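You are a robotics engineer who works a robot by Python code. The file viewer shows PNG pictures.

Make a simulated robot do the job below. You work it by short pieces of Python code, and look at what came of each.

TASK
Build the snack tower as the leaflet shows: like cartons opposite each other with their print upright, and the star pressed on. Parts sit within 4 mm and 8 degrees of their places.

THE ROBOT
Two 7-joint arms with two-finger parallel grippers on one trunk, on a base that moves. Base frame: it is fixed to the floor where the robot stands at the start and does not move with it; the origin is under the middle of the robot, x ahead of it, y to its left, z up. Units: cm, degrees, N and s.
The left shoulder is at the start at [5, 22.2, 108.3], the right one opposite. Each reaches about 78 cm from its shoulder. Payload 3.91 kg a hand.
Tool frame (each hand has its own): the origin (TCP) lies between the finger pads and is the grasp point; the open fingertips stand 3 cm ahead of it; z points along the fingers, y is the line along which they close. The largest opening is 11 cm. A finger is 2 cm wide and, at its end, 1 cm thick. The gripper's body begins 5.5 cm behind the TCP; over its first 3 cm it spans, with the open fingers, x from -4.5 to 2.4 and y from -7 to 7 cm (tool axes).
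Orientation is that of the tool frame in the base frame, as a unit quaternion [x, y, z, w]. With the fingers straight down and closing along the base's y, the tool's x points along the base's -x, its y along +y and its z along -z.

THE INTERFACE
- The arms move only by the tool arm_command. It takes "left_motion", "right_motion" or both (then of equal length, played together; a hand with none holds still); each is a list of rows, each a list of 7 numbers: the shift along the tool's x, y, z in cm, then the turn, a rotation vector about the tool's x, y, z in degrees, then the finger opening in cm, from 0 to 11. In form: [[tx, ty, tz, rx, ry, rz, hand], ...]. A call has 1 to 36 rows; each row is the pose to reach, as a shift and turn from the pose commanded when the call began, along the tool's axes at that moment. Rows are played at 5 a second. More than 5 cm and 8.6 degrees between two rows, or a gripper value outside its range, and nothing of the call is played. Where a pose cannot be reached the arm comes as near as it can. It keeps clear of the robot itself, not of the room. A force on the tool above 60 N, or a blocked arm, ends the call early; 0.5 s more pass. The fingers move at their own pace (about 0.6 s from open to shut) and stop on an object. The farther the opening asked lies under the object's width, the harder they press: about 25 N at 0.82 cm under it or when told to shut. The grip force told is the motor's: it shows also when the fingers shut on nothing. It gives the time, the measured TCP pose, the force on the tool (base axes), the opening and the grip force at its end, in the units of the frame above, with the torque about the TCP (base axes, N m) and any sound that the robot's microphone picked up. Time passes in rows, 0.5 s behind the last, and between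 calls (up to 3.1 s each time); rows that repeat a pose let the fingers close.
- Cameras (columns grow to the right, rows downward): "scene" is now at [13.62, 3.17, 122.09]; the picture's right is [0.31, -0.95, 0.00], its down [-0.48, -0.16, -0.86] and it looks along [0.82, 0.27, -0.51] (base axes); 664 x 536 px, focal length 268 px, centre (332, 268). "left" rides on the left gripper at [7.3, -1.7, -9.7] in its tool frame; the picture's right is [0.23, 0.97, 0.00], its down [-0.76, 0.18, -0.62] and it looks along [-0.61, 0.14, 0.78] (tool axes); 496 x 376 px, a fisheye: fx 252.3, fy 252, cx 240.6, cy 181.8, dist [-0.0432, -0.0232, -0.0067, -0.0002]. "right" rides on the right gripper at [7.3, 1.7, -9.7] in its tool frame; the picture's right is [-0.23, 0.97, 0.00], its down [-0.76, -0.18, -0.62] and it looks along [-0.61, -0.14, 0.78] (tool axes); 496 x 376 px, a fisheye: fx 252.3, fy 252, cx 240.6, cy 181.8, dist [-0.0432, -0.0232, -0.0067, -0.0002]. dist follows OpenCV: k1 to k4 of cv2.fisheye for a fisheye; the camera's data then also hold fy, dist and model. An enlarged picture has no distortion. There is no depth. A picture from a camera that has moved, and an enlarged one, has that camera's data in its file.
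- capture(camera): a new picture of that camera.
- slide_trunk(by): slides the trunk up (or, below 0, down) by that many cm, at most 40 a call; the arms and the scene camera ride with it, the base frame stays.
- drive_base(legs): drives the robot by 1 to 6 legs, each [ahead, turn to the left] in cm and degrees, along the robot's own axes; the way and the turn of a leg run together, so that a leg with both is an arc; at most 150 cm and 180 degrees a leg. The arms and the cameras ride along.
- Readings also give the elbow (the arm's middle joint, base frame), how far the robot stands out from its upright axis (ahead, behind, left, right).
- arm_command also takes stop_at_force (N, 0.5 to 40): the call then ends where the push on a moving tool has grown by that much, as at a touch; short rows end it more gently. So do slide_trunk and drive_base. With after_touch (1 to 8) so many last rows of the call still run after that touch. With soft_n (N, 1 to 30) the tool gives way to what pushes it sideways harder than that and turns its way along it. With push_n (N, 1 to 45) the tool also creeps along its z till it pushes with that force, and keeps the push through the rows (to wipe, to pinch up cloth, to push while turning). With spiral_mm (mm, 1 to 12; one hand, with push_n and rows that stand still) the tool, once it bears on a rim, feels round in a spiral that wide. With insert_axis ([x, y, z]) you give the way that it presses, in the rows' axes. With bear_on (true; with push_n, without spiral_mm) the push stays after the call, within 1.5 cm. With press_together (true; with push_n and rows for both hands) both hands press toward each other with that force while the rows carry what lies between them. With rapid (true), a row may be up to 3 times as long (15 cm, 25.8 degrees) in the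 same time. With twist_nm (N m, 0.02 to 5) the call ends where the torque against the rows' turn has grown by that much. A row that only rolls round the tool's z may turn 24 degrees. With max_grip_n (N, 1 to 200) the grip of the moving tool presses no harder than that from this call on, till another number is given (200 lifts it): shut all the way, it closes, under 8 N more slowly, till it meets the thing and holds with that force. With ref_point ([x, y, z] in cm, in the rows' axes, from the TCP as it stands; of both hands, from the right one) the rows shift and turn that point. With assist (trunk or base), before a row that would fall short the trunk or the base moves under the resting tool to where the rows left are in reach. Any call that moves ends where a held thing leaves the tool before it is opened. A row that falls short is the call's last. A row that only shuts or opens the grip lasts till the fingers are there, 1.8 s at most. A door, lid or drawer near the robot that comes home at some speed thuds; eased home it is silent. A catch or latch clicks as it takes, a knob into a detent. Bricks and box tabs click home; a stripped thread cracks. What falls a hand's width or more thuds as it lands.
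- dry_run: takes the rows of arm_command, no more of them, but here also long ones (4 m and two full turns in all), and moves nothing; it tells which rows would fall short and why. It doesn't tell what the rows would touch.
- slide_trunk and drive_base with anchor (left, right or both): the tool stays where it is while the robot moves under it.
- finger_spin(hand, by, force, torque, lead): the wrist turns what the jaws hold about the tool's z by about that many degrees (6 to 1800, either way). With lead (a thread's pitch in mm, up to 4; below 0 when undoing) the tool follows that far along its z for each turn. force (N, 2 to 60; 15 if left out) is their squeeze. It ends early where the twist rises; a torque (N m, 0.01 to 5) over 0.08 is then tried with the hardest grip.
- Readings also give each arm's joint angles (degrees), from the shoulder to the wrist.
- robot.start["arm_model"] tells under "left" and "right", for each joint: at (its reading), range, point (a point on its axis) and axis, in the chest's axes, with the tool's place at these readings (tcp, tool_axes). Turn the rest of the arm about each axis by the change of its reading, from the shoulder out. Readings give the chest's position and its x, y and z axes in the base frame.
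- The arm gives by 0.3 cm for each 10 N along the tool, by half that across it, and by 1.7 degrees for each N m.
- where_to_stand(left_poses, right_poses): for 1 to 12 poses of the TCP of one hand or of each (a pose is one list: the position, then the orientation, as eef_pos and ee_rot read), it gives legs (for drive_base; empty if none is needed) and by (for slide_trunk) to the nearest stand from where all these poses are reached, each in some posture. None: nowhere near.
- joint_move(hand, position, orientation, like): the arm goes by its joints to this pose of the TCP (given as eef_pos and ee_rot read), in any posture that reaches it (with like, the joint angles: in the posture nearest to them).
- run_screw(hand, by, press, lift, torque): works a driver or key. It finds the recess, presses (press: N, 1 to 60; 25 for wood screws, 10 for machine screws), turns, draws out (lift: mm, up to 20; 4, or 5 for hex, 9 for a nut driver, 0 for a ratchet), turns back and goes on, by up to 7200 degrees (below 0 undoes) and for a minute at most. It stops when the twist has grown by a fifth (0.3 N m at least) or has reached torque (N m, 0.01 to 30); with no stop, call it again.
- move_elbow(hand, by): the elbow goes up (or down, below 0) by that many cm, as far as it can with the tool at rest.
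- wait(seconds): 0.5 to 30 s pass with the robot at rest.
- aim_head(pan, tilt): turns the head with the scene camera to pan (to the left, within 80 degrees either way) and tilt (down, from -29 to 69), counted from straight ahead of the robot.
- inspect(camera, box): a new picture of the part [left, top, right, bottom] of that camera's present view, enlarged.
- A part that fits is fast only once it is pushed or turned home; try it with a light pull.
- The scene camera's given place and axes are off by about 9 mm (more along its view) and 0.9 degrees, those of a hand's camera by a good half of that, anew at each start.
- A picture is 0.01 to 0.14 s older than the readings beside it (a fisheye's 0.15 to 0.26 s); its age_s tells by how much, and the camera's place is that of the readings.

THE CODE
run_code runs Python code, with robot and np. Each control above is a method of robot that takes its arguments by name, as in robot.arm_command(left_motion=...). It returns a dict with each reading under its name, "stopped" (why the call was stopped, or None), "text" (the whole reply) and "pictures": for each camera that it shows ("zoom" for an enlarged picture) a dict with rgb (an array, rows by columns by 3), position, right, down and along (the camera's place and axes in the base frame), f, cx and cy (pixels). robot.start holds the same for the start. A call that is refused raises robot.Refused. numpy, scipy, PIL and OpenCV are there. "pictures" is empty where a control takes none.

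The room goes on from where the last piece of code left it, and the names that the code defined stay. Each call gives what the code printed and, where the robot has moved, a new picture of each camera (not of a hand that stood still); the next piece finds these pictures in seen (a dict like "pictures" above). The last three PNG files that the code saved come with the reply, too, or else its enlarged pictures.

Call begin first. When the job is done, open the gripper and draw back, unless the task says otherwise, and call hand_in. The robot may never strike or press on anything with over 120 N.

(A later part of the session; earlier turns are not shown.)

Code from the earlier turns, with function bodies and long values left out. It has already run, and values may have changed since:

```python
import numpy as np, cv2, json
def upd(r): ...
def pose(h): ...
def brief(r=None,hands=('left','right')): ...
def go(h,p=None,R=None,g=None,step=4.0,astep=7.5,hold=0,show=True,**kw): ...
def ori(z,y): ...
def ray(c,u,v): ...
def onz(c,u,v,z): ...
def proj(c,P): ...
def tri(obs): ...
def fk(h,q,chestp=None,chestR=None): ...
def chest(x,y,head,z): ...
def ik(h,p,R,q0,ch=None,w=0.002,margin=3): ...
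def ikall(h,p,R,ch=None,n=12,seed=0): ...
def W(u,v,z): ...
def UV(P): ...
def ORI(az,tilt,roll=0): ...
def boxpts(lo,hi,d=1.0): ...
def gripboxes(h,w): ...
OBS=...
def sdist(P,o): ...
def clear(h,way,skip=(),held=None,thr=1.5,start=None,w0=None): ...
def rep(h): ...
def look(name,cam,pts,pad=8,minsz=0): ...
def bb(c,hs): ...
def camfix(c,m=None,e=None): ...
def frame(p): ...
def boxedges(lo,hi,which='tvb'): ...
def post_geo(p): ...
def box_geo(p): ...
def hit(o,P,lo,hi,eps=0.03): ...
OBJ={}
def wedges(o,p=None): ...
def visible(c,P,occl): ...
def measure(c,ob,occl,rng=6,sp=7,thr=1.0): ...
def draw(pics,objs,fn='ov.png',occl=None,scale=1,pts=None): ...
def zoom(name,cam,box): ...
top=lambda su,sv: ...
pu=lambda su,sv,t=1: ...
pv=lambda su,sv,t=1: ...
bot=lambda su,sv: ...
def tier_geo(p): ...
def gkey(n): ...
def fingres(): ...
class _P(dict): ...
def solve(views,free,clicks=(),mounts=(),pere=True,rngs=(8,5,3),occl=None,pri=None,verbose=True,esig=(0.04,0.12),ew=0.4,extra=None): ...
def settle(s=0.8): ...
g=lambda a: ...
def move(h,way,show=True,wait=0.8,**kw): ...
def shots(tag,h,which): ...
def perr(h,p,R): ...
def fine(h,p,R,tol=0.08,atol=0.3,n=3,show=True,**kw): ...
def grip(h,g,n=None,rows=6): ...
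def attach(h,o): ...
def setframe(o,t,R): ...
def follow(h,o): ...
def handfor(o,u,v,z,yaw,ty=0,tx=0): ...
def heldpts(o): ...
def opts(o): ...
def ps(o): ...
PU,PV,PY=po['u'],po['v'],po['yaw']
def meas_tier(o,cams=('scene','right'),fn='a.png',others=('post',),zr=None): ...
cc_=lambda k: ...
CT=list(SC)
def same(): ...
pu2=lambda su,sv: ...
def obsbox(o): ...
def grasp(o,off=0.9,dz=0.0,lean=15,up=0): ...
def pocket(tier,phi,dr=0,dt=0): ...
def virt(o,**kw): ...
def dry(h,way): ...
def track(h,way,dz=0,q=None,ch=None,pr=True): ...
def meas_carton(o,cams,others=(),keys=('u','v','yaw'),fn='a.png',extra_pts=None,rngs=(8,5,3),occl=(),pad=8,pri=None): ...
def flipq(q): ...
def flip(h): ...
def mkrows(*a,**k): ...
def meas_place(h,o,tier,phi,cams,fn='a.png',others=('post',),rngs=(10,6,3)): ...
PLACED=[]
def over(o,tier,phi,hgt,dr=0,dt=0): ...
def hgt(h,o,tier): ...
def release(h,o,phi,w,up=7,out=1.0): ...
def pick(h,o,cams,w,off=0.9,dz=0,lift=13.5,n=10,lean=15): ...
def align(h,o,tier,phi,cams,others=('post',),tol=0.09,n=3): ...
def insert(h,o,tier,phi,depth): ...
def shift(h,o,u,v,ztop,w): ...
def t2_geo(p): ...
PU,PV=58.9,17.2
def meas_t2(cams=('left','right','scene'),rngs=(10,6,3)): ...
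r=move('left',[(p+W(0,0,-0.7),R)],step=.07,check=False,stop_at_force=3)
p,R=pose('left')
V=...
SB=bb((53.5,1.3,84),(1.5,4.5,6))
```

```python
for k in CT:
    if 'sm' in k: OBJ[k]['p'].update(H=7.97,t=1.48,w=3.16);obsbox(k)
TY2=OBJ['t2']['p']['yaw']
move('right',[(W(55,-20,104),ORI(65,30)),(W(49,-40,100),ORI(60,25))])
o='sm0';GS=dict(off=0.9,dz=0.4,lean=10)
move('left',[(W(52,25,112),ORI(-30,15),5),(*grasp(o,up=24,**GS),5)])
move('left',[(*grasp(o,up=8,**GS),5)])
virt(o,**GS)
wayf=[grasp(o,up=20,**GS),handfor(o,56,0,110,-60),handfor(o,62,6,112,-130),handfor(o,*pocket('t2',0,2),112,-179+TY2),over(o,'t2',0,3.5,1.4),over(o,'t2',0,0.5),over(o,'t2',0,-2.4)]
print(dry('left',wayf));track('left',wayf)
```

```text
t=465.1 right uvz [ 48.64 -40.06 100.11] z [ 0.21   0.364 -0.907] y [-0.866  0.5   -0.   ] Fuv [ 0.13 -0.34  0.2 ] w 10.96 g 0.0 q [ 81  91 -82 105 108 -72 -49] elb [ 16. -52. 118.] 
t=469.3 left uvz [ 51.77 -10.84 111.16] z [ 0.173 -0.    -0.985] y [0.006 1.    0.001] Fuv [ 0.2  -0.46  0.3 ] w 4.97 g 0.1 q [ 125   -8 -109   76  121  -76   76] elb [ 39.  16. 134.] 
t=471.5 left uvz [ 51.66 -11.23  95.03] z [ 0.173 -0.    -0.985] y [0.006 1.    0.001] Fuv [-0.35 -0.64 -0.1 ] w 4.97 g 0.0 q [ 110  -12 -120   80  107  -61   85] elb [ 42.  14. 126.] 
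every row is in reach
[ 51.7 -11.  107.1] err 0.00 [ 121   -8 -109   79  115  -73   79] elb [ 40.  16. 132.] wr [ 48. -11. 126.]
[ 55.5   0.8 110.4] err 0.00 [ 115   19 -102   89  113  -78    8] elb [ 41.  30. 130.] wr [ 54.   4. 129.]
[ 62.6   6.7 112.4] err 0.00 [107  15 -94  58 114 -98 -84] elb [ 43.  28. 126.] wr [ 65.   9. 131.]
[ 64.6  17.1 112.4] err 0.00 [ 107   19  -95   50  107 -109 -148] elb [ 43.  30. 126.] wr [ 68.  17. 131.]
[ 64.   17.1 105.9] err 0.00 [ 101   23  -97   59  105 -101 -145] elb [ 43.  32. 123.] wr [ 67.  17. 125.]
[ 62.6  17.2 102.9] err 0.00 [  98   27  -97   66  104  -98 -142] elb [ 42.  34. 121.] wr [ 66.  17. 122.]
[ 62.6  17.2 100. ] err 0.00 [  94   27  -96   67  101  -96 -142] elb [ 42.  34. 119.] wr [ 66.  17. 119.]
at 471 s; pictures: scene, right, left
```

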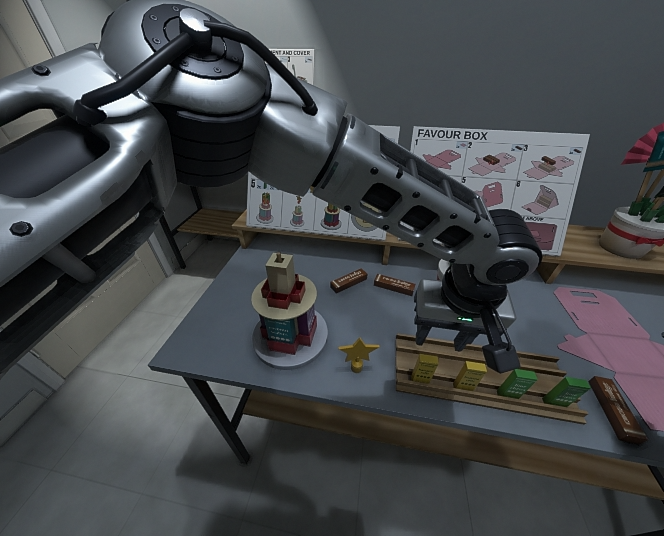

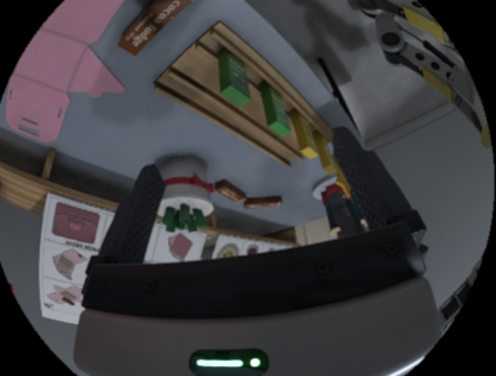

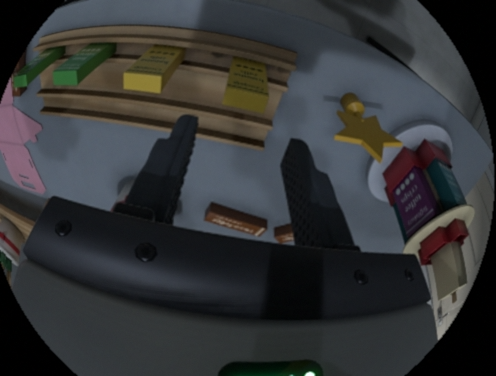

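```python
look('L_star','left',SB)
pick('left',o,('left','scene','right'),4.8,lift=20,n=8,**GS)
meas_carton(o,('left','scene'),keys=('u','v','z','yaw','tx','ty','H'),rngs=(12,8,4,3),fn='b.png')
attach('left',o);HP=heldpts(o)
move('left',[handfor(o,56,0,109,-60),handfor(o,62,6,109,-130)],held=HP,astep=6)
move('left',[handfor(o,*pocket('t2',0,2.5,-5),108,-170),handfor(o,*pocket('t2',0,2),107,-179+TY2),over(o,'t2',0,3.5,1.4)],held=HP,astep=6,step=2)
move('right',[(W(56,-20,106),ORI(70,25)),(W(61,0,104.5),ORI(82,25))])
e=align('left',o,'t2',0,('left','right','scene'),others=('t1',))
```

```text
t=473.0 left uvz [ 51.86 -10.96  92.41] z [ 0.173  0.002 -0.985] y [0.007 1.    0.003] Fuv [0.21 0.46 0.6 ] w 4.76 g 0.1 q [ 105  -12 -120   80  102  -61   87] elb [ 43.  14. 124.] 
{'left_m:sm0': (145, 0.28), 'scene_m:sm0': (107, 0.57), 'right_m:sm0': (103, 0.3)}
sm0 u=52.53(0.05) v=-11.08(0.04) yaw=-0.33(0.23)
max e [0.   0.01 0.01 0.06 0.05 0.02]
  near: {('f+', 'sm0'): 1.33, ('f-', 'sm0'): 1.33}
  near: {('f+', 'sm0'): 0.82, ('f-', 'sm0'): 0.8}
t=477.8 left uvz [ 51.64 -10.99  87.06] z [ 0.176 -0.006 -0.984] y [ 0.006  1.    -0.006] Fuv [ 0.74 -0.79  0.6 ] w 4.76 g 0.0 q [  94  -11 -119   77   90  -61   90] elb [ 44.  15. 119.] 
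grasp err [ 0.01  0.09 -0.08]
t=479.3 left uvz [ 51.64 -10.99  87.06] z [ 0.176 -0.006 -0.984] y [ 0.006  1.    -0.006] Fuv [ 0.19 -0.04 -0.2 ] w 4.17 g 0.0 q [  94  -11 -119   77   90  -61   90] elb [ 44.  15. 119.] 
t=481.8 left uvz [ 51.63 -10.99  87.07] z [ 0.176 -0.006 -0.984] y [ 0.006  1.    -0.006] Fuv [ 0.62  0.47 -0.1 ] w 3.17 g 7.5 q [  94  -11 -119   77   90  -61   90] elb [ 44.  15. 119.] 
t=486.5 left uvz [ 51.57 -11.03 106.88] z [ 0.176 -0.006 -0.984] y [ 0.006  1.    -0.006] Fuv [-0.08 -0.8  -0.4 ] w 3.17 g 7.4 q [ 113   -6 -101   80  105  -80   83] elb [ 42.  17. 129.] 
u=52.47 v=-11.04 z=106.55 yaw=-0.33 ty=0.00 tx=-0.00
{'left_m:sm0': (121, 0.12), 'scene_m:sm0': (121, 0.55)}
sm0 u=52.50(0.06) v=-10.98(0.05) z=106.48(0.07) yaw=-0.31(0.31) tx=-0.25(0.21) ty=-1.58(0.40) H=8.08(0.06)
max e [0.02 0.03 0.01 0.12 0.14 0.12]
t=492.0 left uvz [ 62.69   6.83 109.54] z [-0.09  -0.114 -0.989] y [ 0.767 -0.641  0.004] Fuv [ 0.6   0.37 -0.3 ] w 3.17 g 7.3 q [102  16 -89  62 106 -97 -82] elb [ 44.  29. 124.] 
t=495.4 left uvz [ 63.84  17.17 105.98] z [-0.154  0.006 -0.988] y [-0.026 -1.    -0.002] Fuv [ 0.25 -0.26 -0.3 ] w 3.17 g 7.0 q [  98   24  -90   61  100 -104 -144] elb [ 43.  32. 121.] 
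t=499.1 right uvz [ 61.42  -0.04 104.46] z [ 0.071  0.417 -0.906] y [-0.989  0.15  -0.008] Fuv [0.22 0.97 0.1 ] w 10.96 g 0.1 q [ 87  21 -79  80  95 -76 -24] elb [ 44. -31. 117.] 
t=501.2 left uvz [ 63.11  17.16 104.58] z [-0.154  0.005 -0.988] y [-0.016 -1.    -0.002] Fuv [-0.89 -0.31 -0.5 ] w 3.17 g 6.9 q [  96   26  -90   65   99 -101 -141] elb [ 43.  33. 121.] 
pred u=62.18 v=17.11 z=104.16 yaw=179.11 ty=-0.32 tx=-0.07
{'left_m:sm0': (133, 0.56), 'left_m:t2': (227, 0.77), 'left_m:t1': (5, 1.85), 'right_m:sm0': (106, 0.36), 'right_m:t2': (277, 0.47), 'scene_m:sm0': (100, 0.43), 'scene_m:t2': (330, 0.43)}
sm0 u=62.13(0.01) v=17.16(0.02) z=104.22(0.02) yaw=178.79(0.26) tx=-0.18(0.19) ty=1.26(0.13)
max e [0.09 0.04 0.05 0.14 0.16 0.13]
bottom: radial 0.63 tangential 0.00 above rim 2.13 yaw err 0.04
t=505.0 left uvz [ 62.62  17.33 102.92] z [-0.172  0.001 -0.985] y [-0.018 -1.     0.002] Fuv [-0.67  1.08  1.3 ] w 3.17 g 7.1 q [  94   27  -91   67   99 -100 -141] elb [ 42.  34. 121.] 
pred u=61.64 v=17.32 z=102.57 yaw=178.70 ty=0.21 tx=0.07
{'left_m:sm0': (130, 0.32), 'left_m:t2': (254, 0.96), 'left_m:t1': (4, 1.77), 'right_m:sm0': (94, 0.52), 'right_m:t2': (304, 0.41), 'scene_m:sm0': (70, 0.25), 'scene_m:t2': (367, 0.44)}
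sm0 u=61.56(0.01) v=17.27(0.02) z=102.66(0.01) yaw=179.21(0.30) tx=0.17(0.20) ty=-0.04(0.14)
max e [0.03 0.05 0.11 0.13 0.14 0.13]
bottom: radial -0.12 tangential 0.06 above rim 0.58 yaw err 0.46
at 505 s; pictures: scene, right, left, pre.png, b.png, a.png
```

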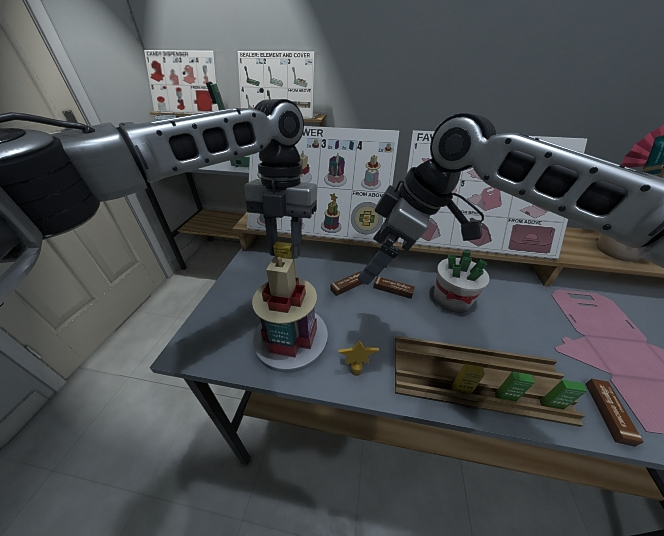

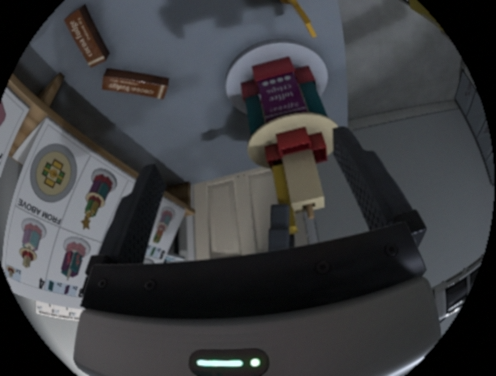

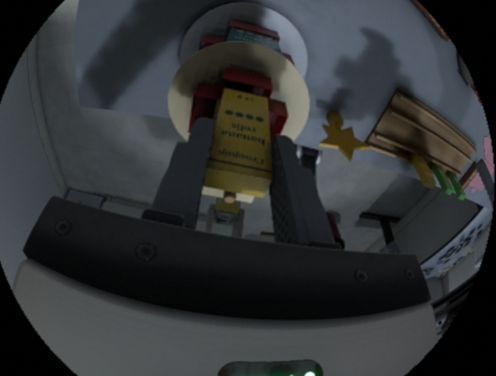

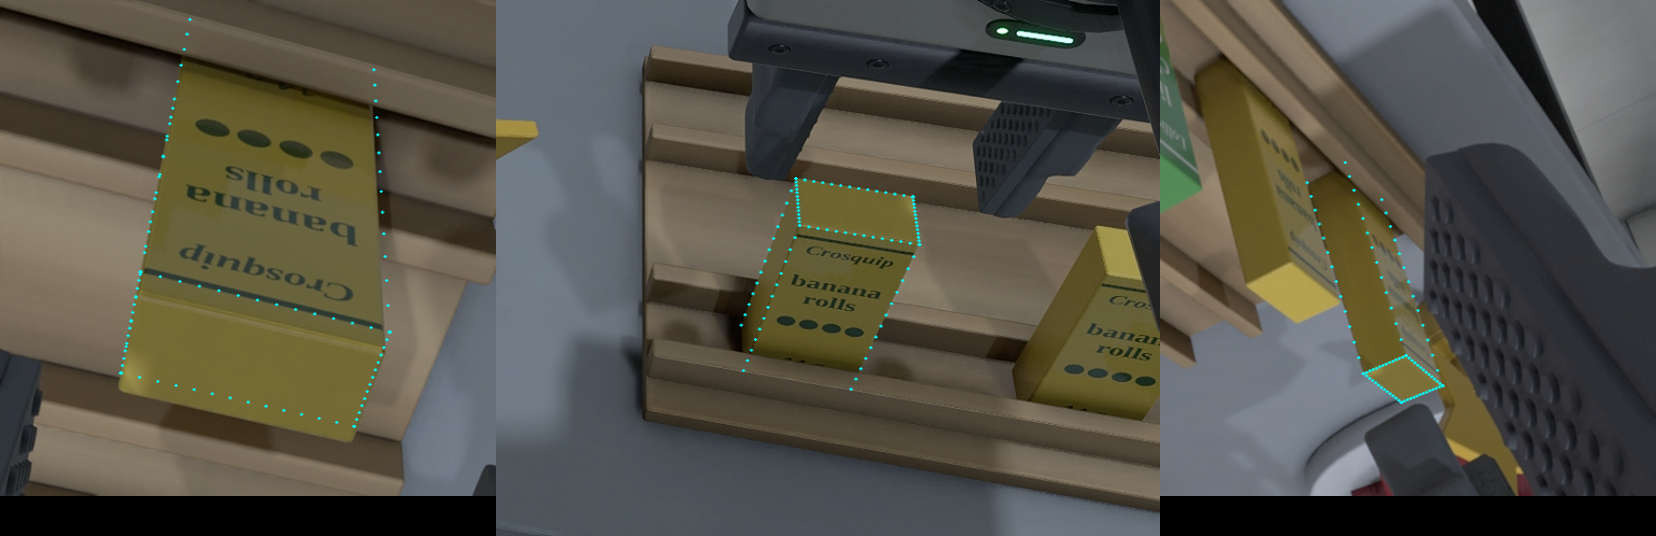

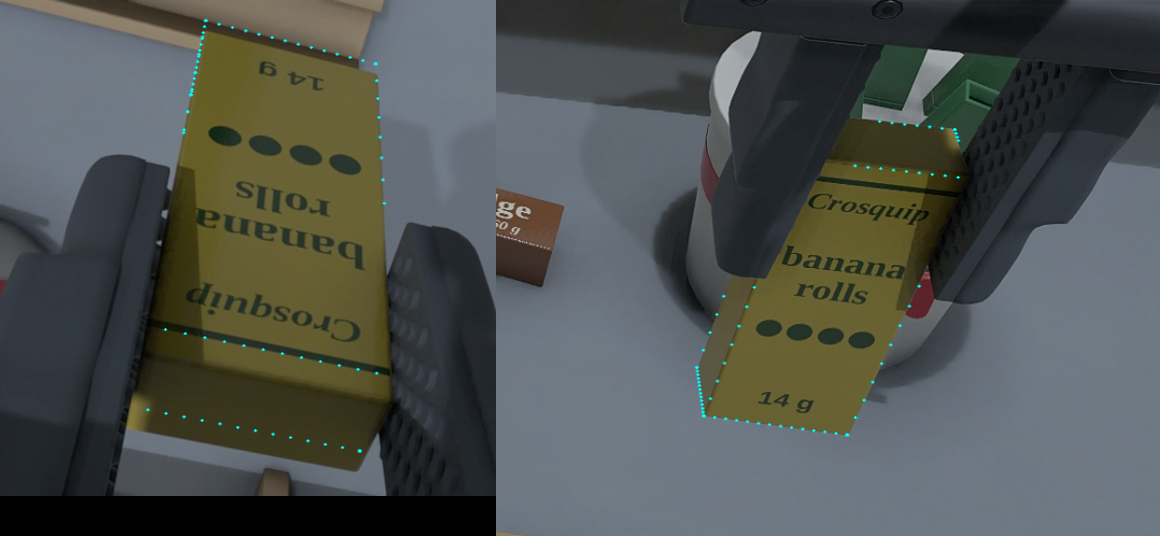

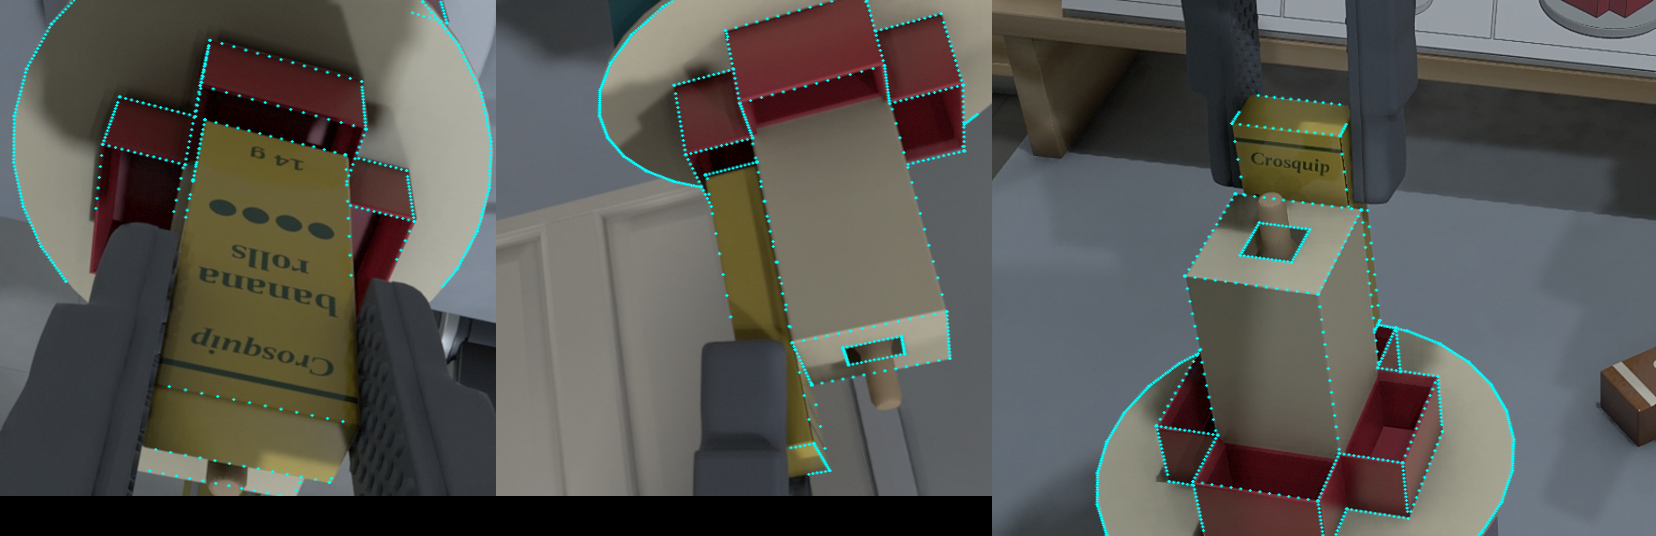

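```python
ok=insert('left',o,'t2',0,2.35);print(ok)
e=meas_place('left',o,'t2',0,('left','right','scene'),others=('t1',))
```

```text
t=509.0 left uvz [ 62.62  17.23 101.5 ] z [-0.173  0.012 -0.985] y [-0.024 -1.    -0.008] Fuv [-0.42  0.4   0.3 ] w 3.17 g 7.4 q [  92   27  -91   66   98  -99 -141] elb [ 42.  34. 120.] 
height over rim -0.84
t=512.1 left uvz [ 62.84  17.24 100.  ] z [-0.172  0.004 -0.985] y [-0.026 -1.     0.001] Fuv [ 0.7   0.35 -0.2 ] w 3.17 g 8.0 q [  91   27  -91   66   97  -97 -142] elb [ 43.  34. 119.] stopped in row 13 (left hand): the force on the tool changed by as much as was asked; the commanded pose now lies on the row's line, as far along as the tool got stopped in row 13 (left hand): the force on the tool changed by as much as was asked; the commanded pose now lies on the row's line, as far along as the tool got
t=512.9 left uvz [ 62.84  17.24 100.  ] z [-0.172  0.004 -0.985] y [-0.026 -1.     0.001] Fuv [ 0.15 -0.24  0.3 ] w 3.17 g 7.3 q [  91   27  -91   66   97  -97 -142] elb [ 43.  34. 119.] 
height over rim -2.34
True
pred u=61.77 v=17.19 z=99.74 yaw=178.75 ty=-0.03 tx=0.10
{'left_m:sm0': (81, 0.33), 'left_m:t2': (137, 0.79), 'left_m:t1': (2, 0.83), 'right_m:sm0': (76, 0.86), 'right_m:t2': (311, 0.59), 'scene_m:sm0': (24, 0.48), 'scene_m:t2': (403, 0.35)}
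sm0 u=61.67(0.02) v=17.15(0.03) z=99.62(0.01) yaw=177.93(0.37) tx=-0.63(0.32) ty=1.56(0.24)
max e [0.07 0.06 0.02 0.13 0.17 0.09]
bottom: radial 0.21 tangential 0.05 above rim -2.46 yaw err -0.83
at 513 s; pictures: scene, left, a.png
```

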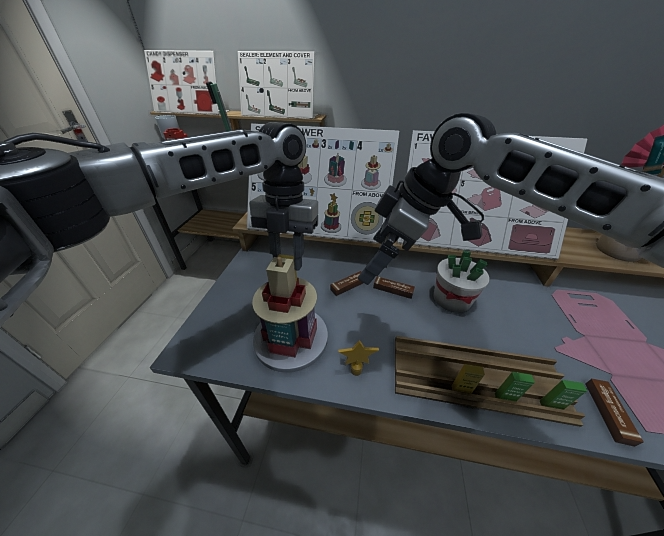

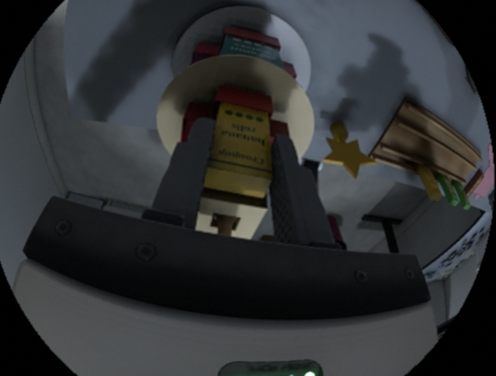

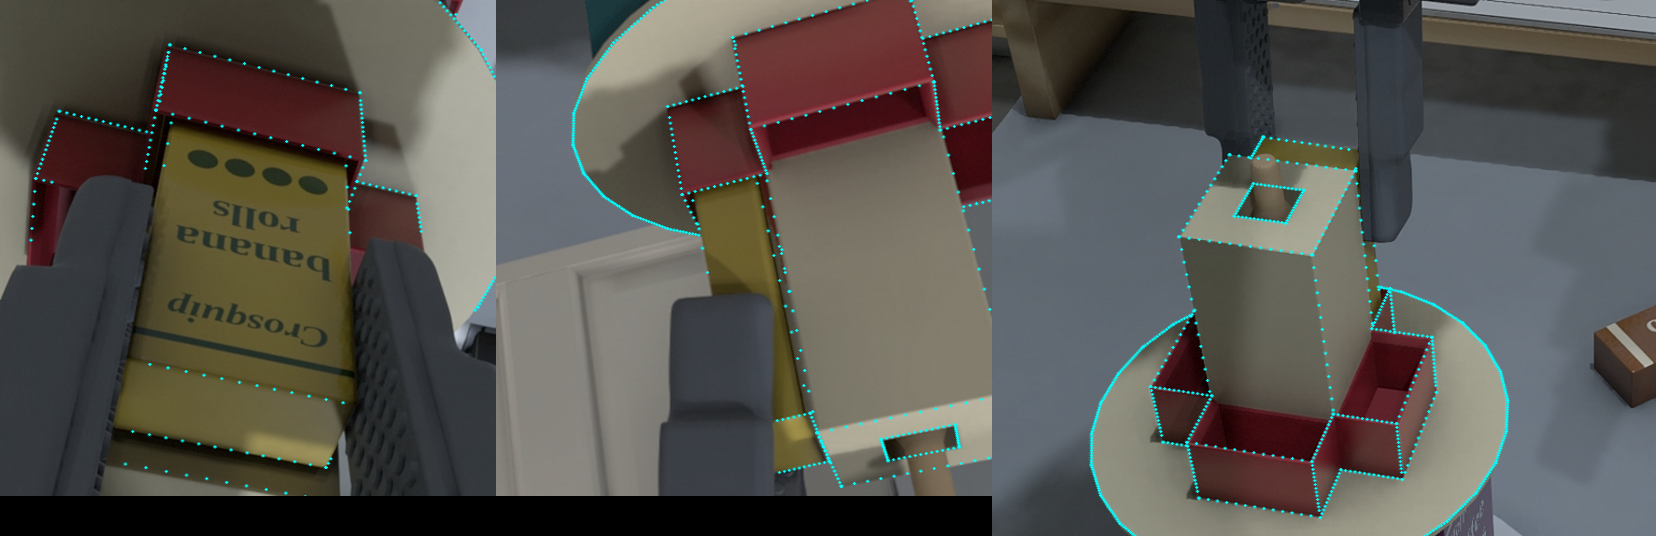

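```python
for k in CT:
    if 'sm' in k: OBJ[k]['p']['H']=8.0
OBJ[o]['p'].update(tx=0,ty=0)
release('left',o,0,4.8,up=6,out=.6)
move('right',[(W(55,-20,105),ORI(65,30)),(W(49,-43,100),ORI(60,25))])
move('left',[(W(62,17,110),ORI(-150,5)),(W(58,5,110),ORI(-90,10))],astep=6)
o='sm1'
move('left',[(W(53,-10,108),ORI(-30,10)),(*grasp(o,up=10,**GS),4.8)])
_mc=meas_carton
def meas_carton(o,cams,**kw):
    p=OBJ[o]['p']
    if 'tx' in kw.get('keys',()): kw['pri']={(o,'tx'):(p.get('tx',0),.25),(o,'ty'):(p.get('ty',0),.2),(o,'z'):(p['z'],.1)}
    return _mc(o,cams,**kw)
pick('left',o,('scene','right'),4.8,lift=20,n=8,**GS)
HP=heldpts(o)
move('left',[handfor(o,52,5,108,0),handfor(o,*pocket('t2',180,2.5),108,TY2),over(o,'t2',180,3.5,1.4)],held=HP,step=2.5)
move('right',[(W(52,-20,106),ORI(70,25)),(W(55,-1,104.5),ORI(85,25))])
e=align('left',o,'t2',180,('left','right'),others=('t1',))
```

```text
t=514.6 left uvz [ 62.84  17.24 100.  ] z [-0.172  0.004 -0.985] y [-0.026 -1.     0.001] Fuv [-0.03  0.31  0.1 ] w 4.77 g 0.1 q [  91   27  -91   66   97  -97 -142] elb [ 43.  34. 119.] 
t=518.2 left uvz [ 63.32  17.13 105.91] z [-0.173  0.002 -0.985] y [-0.026 -1.     0.003] Fuv [ 0.07 -0.12 -0.6 ] w 4.77 g 0.1 q [  96   25  -88   62   98 -104 -143] elb [ 42.  33. 121.] 
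t=522.1 right uvz [ 49.12 -42.99  99.92] z [ 0.207  0.369 -0.906] y [-0.868  0.497  0.004] Fuv [ 0.65 -1.18  0.1 ] w 10.96 g 0.0 q [ 68  91 -71  99 111 -72 -56] elb [ 16. -52. 119.] 
t=526.7 left uvz [ 57.95   4.92 110.16] z [-0.002 -0.174 -0.985] y [ 1.    -0.005 -0.001] Fuv [ 0.51 -0.02  1.2 ] w 4.77 g 0.0 q [102  24 -87  84 105 -89 -29] elb [ 42.  32. 124.] 
t=530.5 left uvz [ 51.65 -18.91  97.04] z [ 0.174 -0.002 -0.985] y [ 0.008  1.    -0.001] Fuv [ 0.19  0.37 -0.1 ] w 4.77 g 0.2 q [  96  -23 -105   59   94  -77   82] elb [ 42.   9. 121.] 
t=532.1 left uvz [ 51.54 -18.96  92.13] z [ 0.174 -0.002 -0.985] y [ 0.008  1.    -0.001] Fuv [-0.04 -0.19  0.1 ] w 4.77 g 0.2 q [  87  -23 -103   57   84  -77   82] elb [ 42.   9. 117.] 
{'scene_m:sm1': (103, 0.6), 'right_m:sm1': (109, 0.44)}
sm1 u=52.54(0.08) v=-18.99(0.10) yaw=-0.13(0.34)
max e [0.01 0.01 0.   0.05 0.03 0.04]
  near: {('f+', 'sm1'): 1.33, ('f-', 'sm1'): 1.33}
  near: {('f+', 'sm1'): 0.82, ('f-', 'sm1'): 0.82}
t=536.8 left uvz [ 51.78 -18.9   87.13] z [ 0.171  0.    -0.985] y [0.004 1.    0.001] Fuv [-0.46  0.21 -0.5 ] w 4.77 g 0.1 q [ 70 -24 -91  51  61 -82  77] elb [ 40.   8. 110.] 
grasp err [ 0.14  0.08 -0.01]
t=538.2 left uvz [ 51.78 -18.9   87.13] z [ 0.171  0.    -0.985] y [0.004 1.    0.001] Fuv [ 0.85 -0.3   0.1 ] w 4.05 g 0.0 q [ 70 -24 -91  51  61 -82  77] elb [ 40.   8. 110.] 
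t=540.7 left uvz [ 51.78 -18.9   87.13] z [ 0.171  0.    -0.985] y [0.004 1.    0.001] Fuv [-0.73  0.37  0.9 ] w 3.15 g 6.8 q [ 70 -24 -91  51  61 -82  77] elb [ 40.   8. 110.] 
t=545.4 left uvz [ 51.84 -18.56 106.88] z [ 0.172 -0.002 -0.985] y [ 0.006  1.    -0.001] Fuv [-0.52  0.84 -0.3 ] w 3.15 g 7.1 q [ 93 -22 -78  57  77 -99  78] elb [ 42.   9. 120.] 
u=52.61 v=-18.56 z=106.49 yaw=-0.26 ty=-0.10 tx=-0.12
t=549.9 left uvz [ 53.84  17.29 106.09] z [ 0.167  0.006 -0.986] y [0.017 1.    0.009] Fuv [ 0.76 -0.69  0.  ] w 3.15 g 7.3 q [ 90  46 -77 111  85 -98  63] elb [ 37.  42. 119.] 
t=553.4 right uvz [ 54.93  -1.11 104.49] z [ 0.038  0.418 -0.908] y [-0.996  0.09   0.   ] Fuv [ 1.42 -1.87  0.5 ] w 10.96 g 0.0 q [ 84  28 -77  97  93 -77 -17] elb [ 42. -34. 116.] 
t=555.6 left uvz [ 54.7   17.34 104.39] z [ 0.168 -0.003 -0.986] y [0.024 1.    0.001] Fuv [-0.15  0.24  0.4 ] w 3.15 g 6.9 q [ 91  46 -80 109  85 -95  62] elb [ 37.  42. 118.] 
pred u=55.46 v=17.32 z=104.00 yaw=-1.29 ty=0.13 tx=-0.00
{'left_m:sm1': (155, 0.64), 'left_m:t2': (259, 0.49), 'left_m:t1': (6, 0.17), 'right_m:sm1': (85, 0.22), 'right_m:t2': (342, 0.28)}
sm1 u=55.51(0.02) v=17.19(0.02) z=104.03(0.02) yaw=-1.29(0.31) tx=-0.03(0.16) ty=0.04(0.12)
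max e [0.05 0.04 0.05 0.14 0.08 0.02]
bottom: radial 0.61 tangential 0.13 above rim 2.02 yaw err -0.04
t=559.4 left uvz [ 55.3   17.47 102.94] z [ 0.168 -0.003 -0.986] y [0.024 1.    0.001] Fuv [-0.01 -0.92 -0.8 ] w 3.15 g 7.4 q [ 89  46 -81 108  83 -93  61] elb [ 37.  42. 118.] 
pred u=56.11 v=17.32 z=102.58 yaw=-1.29 ty=0.04 tx=-0.03
{'left_m:sm1': (114, 0.4), 'left_m:t2': (260, 0.69), 'left_m:t1': (7, 1.6), 'right_m:sm1': (84, 0.28), 'right_m:t2': (324, 0.39)}
sm1 u=55.96(0.02) v=17.49(0.02) z=102.58(0.03) yaw=-0.98(0.31) tx=-0.07(0.19) ty=0.25(0.12)
max e [0.03 0.04 0.08 0.14 0.06 0.04]
bottom: radial 0.19 tangential -0.16 above rim 0.58 yaw err 0.27
t=563.0 left uvz [ 55.28  17.32 102.91] z [ 0.176 -0.003 -0.984] y [0.033 0.999 0.003] Fuv [ 0.01 -0.41 -0.4 ] w 3.15 g 6.8 q [ 89  46 -81 109  83 -93  61] elb [ 37.  42. 118.] 
pred u=55.95 v=17.33 z=102.56 yaw=-1.54 ty=-0.22 tx=0.05
{'left_m:sm1': (88, 0.5), 'left_m:t2': (265, 0.47), 'left_m:t1': (5, 0.23), 'right_m:sm1': (87, 0.22), 'right_m:t2': (324, 0.37)}
sm1 u=56.05(0.02) v=17.42(0.03) z=102.39(0.02) yaw=-0.96(0.35) tx=0.13(0.23) ty=-0.26(0.12)
max e [0.04 0.02 0.05 0.13 0.07 0.04]
bottom: radial 0.03 tangential -0.13 above rim 0.39 yaw err 0.29
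at 563 s; pictures: scene, right, left, pre.png, a.png
```

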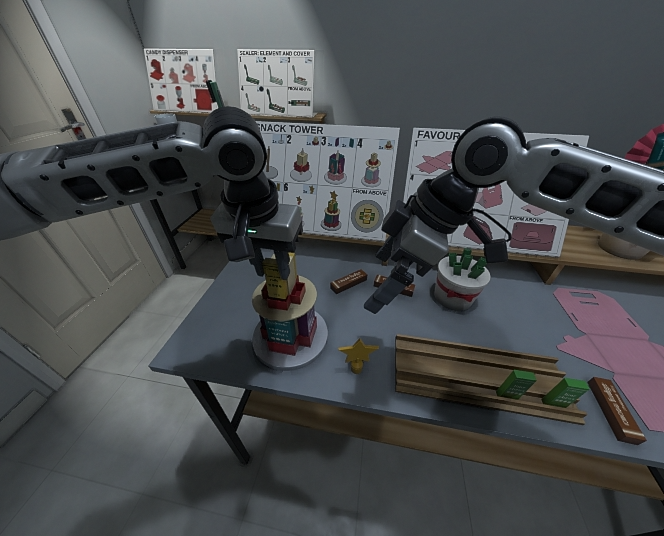

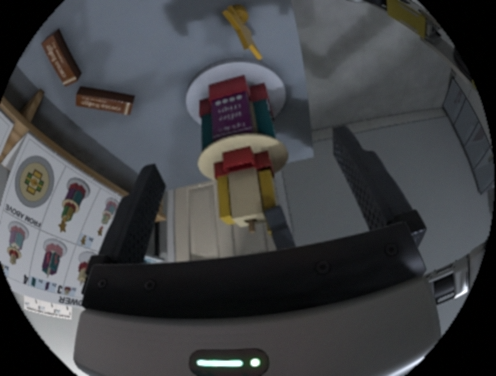

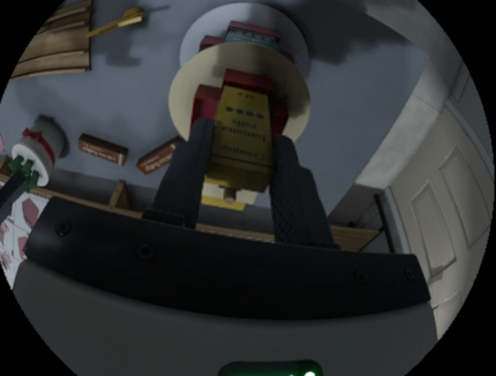

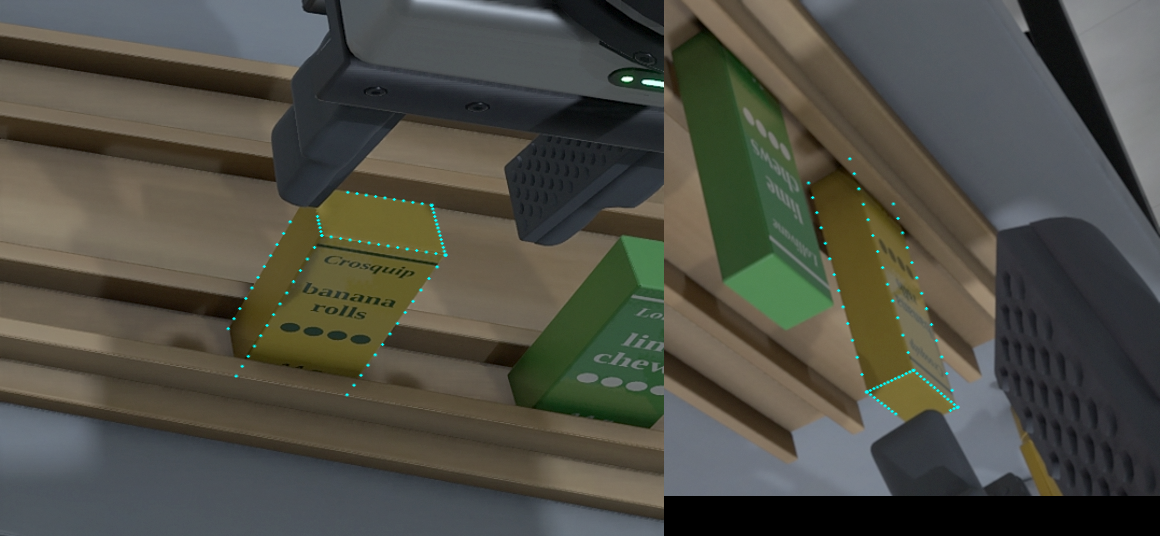

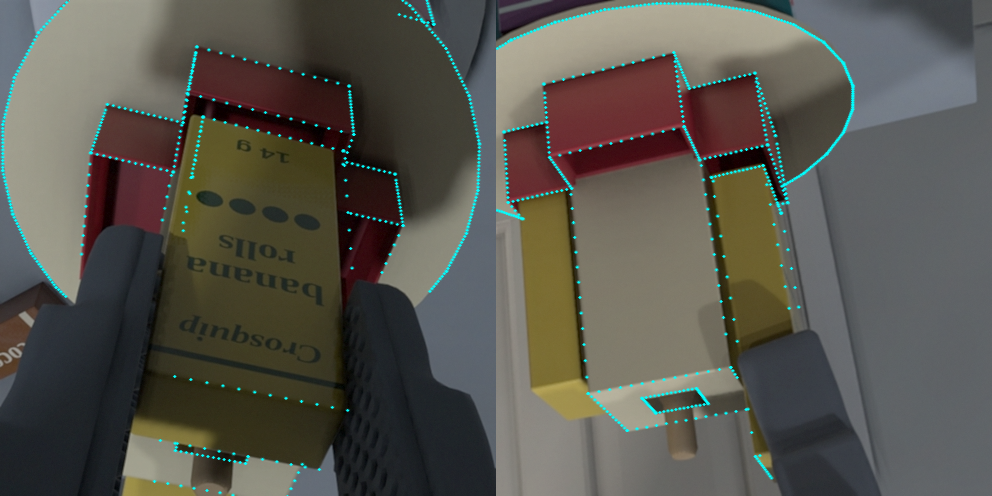

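```python
settle();rep('left');print(o,OBJ[o]['hand'][0],OBJ[o]['hand'][1].as_euler('ZYX',degrees=True))
def recentre(o,y=-0.08):
    tl,Rl=OBJ[o]['hand'];tl=tl.copy();tl[1]=y
    M=Rl.as_matrix();zc=M[:,2].copy();zc[1]=0
    OBJ[o]['hand']=(tl,ori(zc,[0,1,0]))
recentre(o);print(OBJ[o]['hand'][0],OBJ[o]['hand'][1].as_euler('ZYX',degrees=True))
e=meas_place('left',o,'t2',180,('left','right','scene'),others=('t1',),rngs=(7,5,3))
```

```text
t=563.8 left uvz [ 55.28  17.32 102.91] z [ 0.176 -0.003 -0.984] y [0.033 0.999 0.003] Fuv [-0.34 -0.13 -0.8 ] w 3.15 g 6.9 q [ 89  46 -81 109  83 -93  61] elb [ 37.  42. 118.] 
sm1 [-0.66  0.13  0.64] [ 179.02   -9.9  -179.86]
[-0.66 -0.08  0.64] [180.   -9.9 180. ]
pred u=56.04 v=17.21 z=102.39 yaw=-1.92 ty=-0.26 tx=0.17
{'left_m:sm1': (156, 0.6), 'left_m:t2': (270, 0.54), 'left_m:t1': (5, 0.2), 'right_m:sm1': (91, 0.37), 'right_m:t2': (329, 0.38), 'scene_m:sm1': (77, 0.67), 'scene_m:t2': (318, 0.32), 'scene_m:t1': (27, 0.37)}
sm1 u=56.00(0.02) v=17.16(0.02) z=102.45(0.02) yaw=-1.08(0.30) tx=0.14(0.14) ty=-0.42(0.11)
max e [0.04 0.02 0.03 0.14 0.07 0.04]
bottom: radial 0.05 tangential 0.13 above rim 0.45 yaw err 0.17
at 564 s; pictures: scene, a.png
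```

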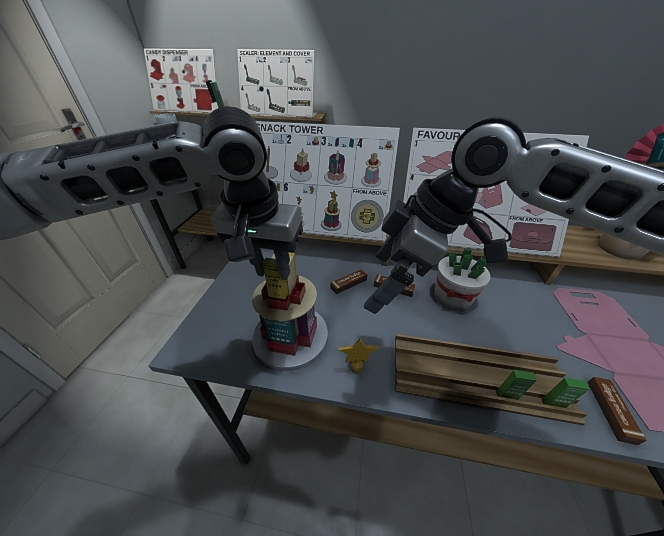

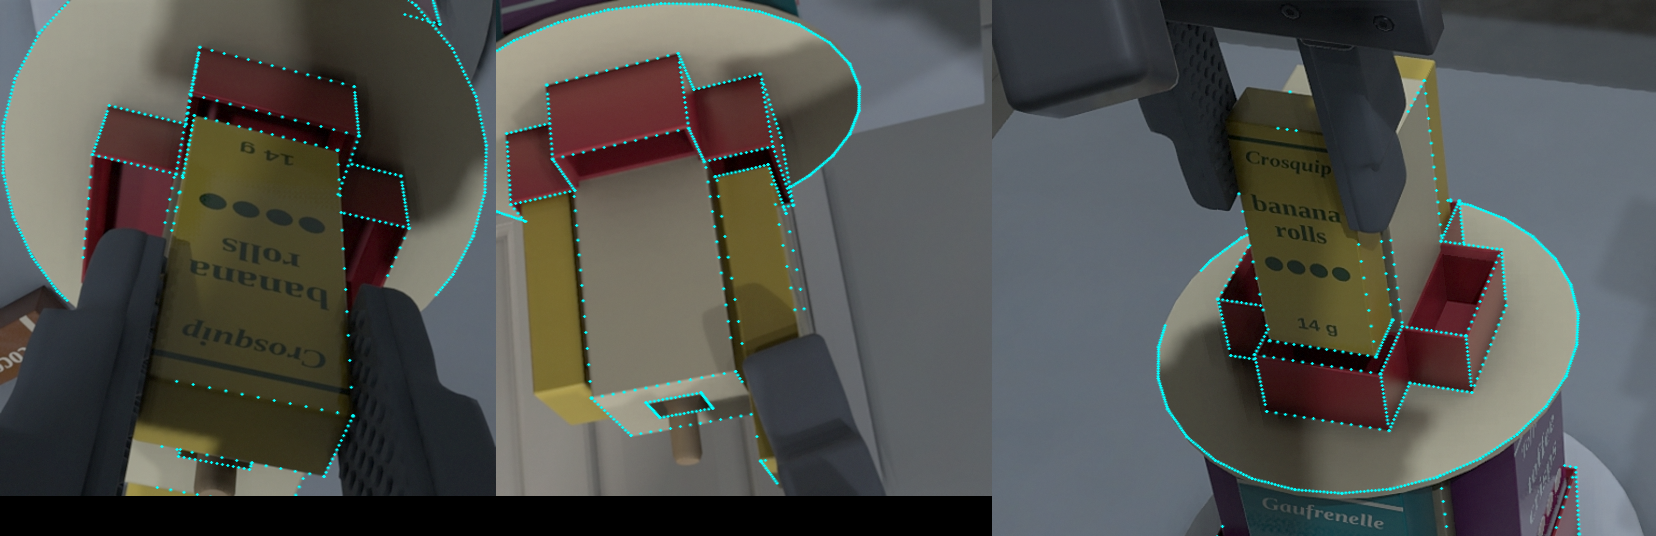

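```python
ok=insert('left',o,'t2',180,2.37);print(ok)
recentre(o)
e=meas_place('left',o,'t2',180,('left','right','scene'),others=('t1',),rngs=(7,5,3))
```

```text
t=567.5 left uvz [ 55.48  17.33 101.37] z [ 0.17  -0.006 -0.985] y [ 0.034  0.999 -0.   ] Fuv [-0.26 -0.25 -0.7 ] w 3.15 g 7.1 q [ 87  46 -82 108  81 -92  60] elb [ 37.  42. 117.] 
height over rim -1.1
t=570.4 left uvz [ 55.42  17.5  100.13] z [ 0.17  -0.006 -0.985] y [ 0.034  0.999 -0.   ] Fuv [ 0.28 -0.58  0.3 ] w 3.15 g 7.2 q [ 85  46 -82 108  80 -90  60] elb [ 37.  42. 116.] stopped in row 12 (left hand): the force on the tool changed by as much as was asked; the commanded pose now lies on the row's line, as far along as the tool got stopped in row 12 (left hand): the force on the tool changed by as much as was asked; the commanded pose now lies on the row's line, as far along as the tool got
t=571.2 left uvz [ 55.43  17.49 100.13] z [ 0.17  -0.006 -0.985] y [ 0.034  0.999 -0.   ] Fuv [-0.01  0.41  1.2 ] w 3.15 g 7.2 q [ 85  46 -82 108  80 -90  60] elb [ 37.  42. 116.] 
height over rim -2.34
True
pred u=56.14 v=17.39 z=99.66 yaw=-1.95 ty=-0.04 tx=-0.03
{'left_m:sm1': (109, 0.3), 'left_m:t2': (156, 0.69), 'left_m:t1': (7, 1.44), 'right_m:sm1': (47, 0.78), 'right_m:t2': (332, 0.45), 'scene_m:sm1': (24, 1.22), 'scene_m:t2': (253, 0.49), 'scene_m:t1': (54, 0.28)}
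sm1 u=56.10(0.02) v=17.36(0.02) z=99.69(0.02) yaw=-1.89(0.39) tx=-0.00(0.18) ty=0.07(0.16)
max e [0.05 0.06 0.02 0.12 0.11 0.03]
bottom: radial 0.02 tangential -0.05 above rim -2.32 yaw err -0.64
at 571 s; pictures: scene, left, a.png
```

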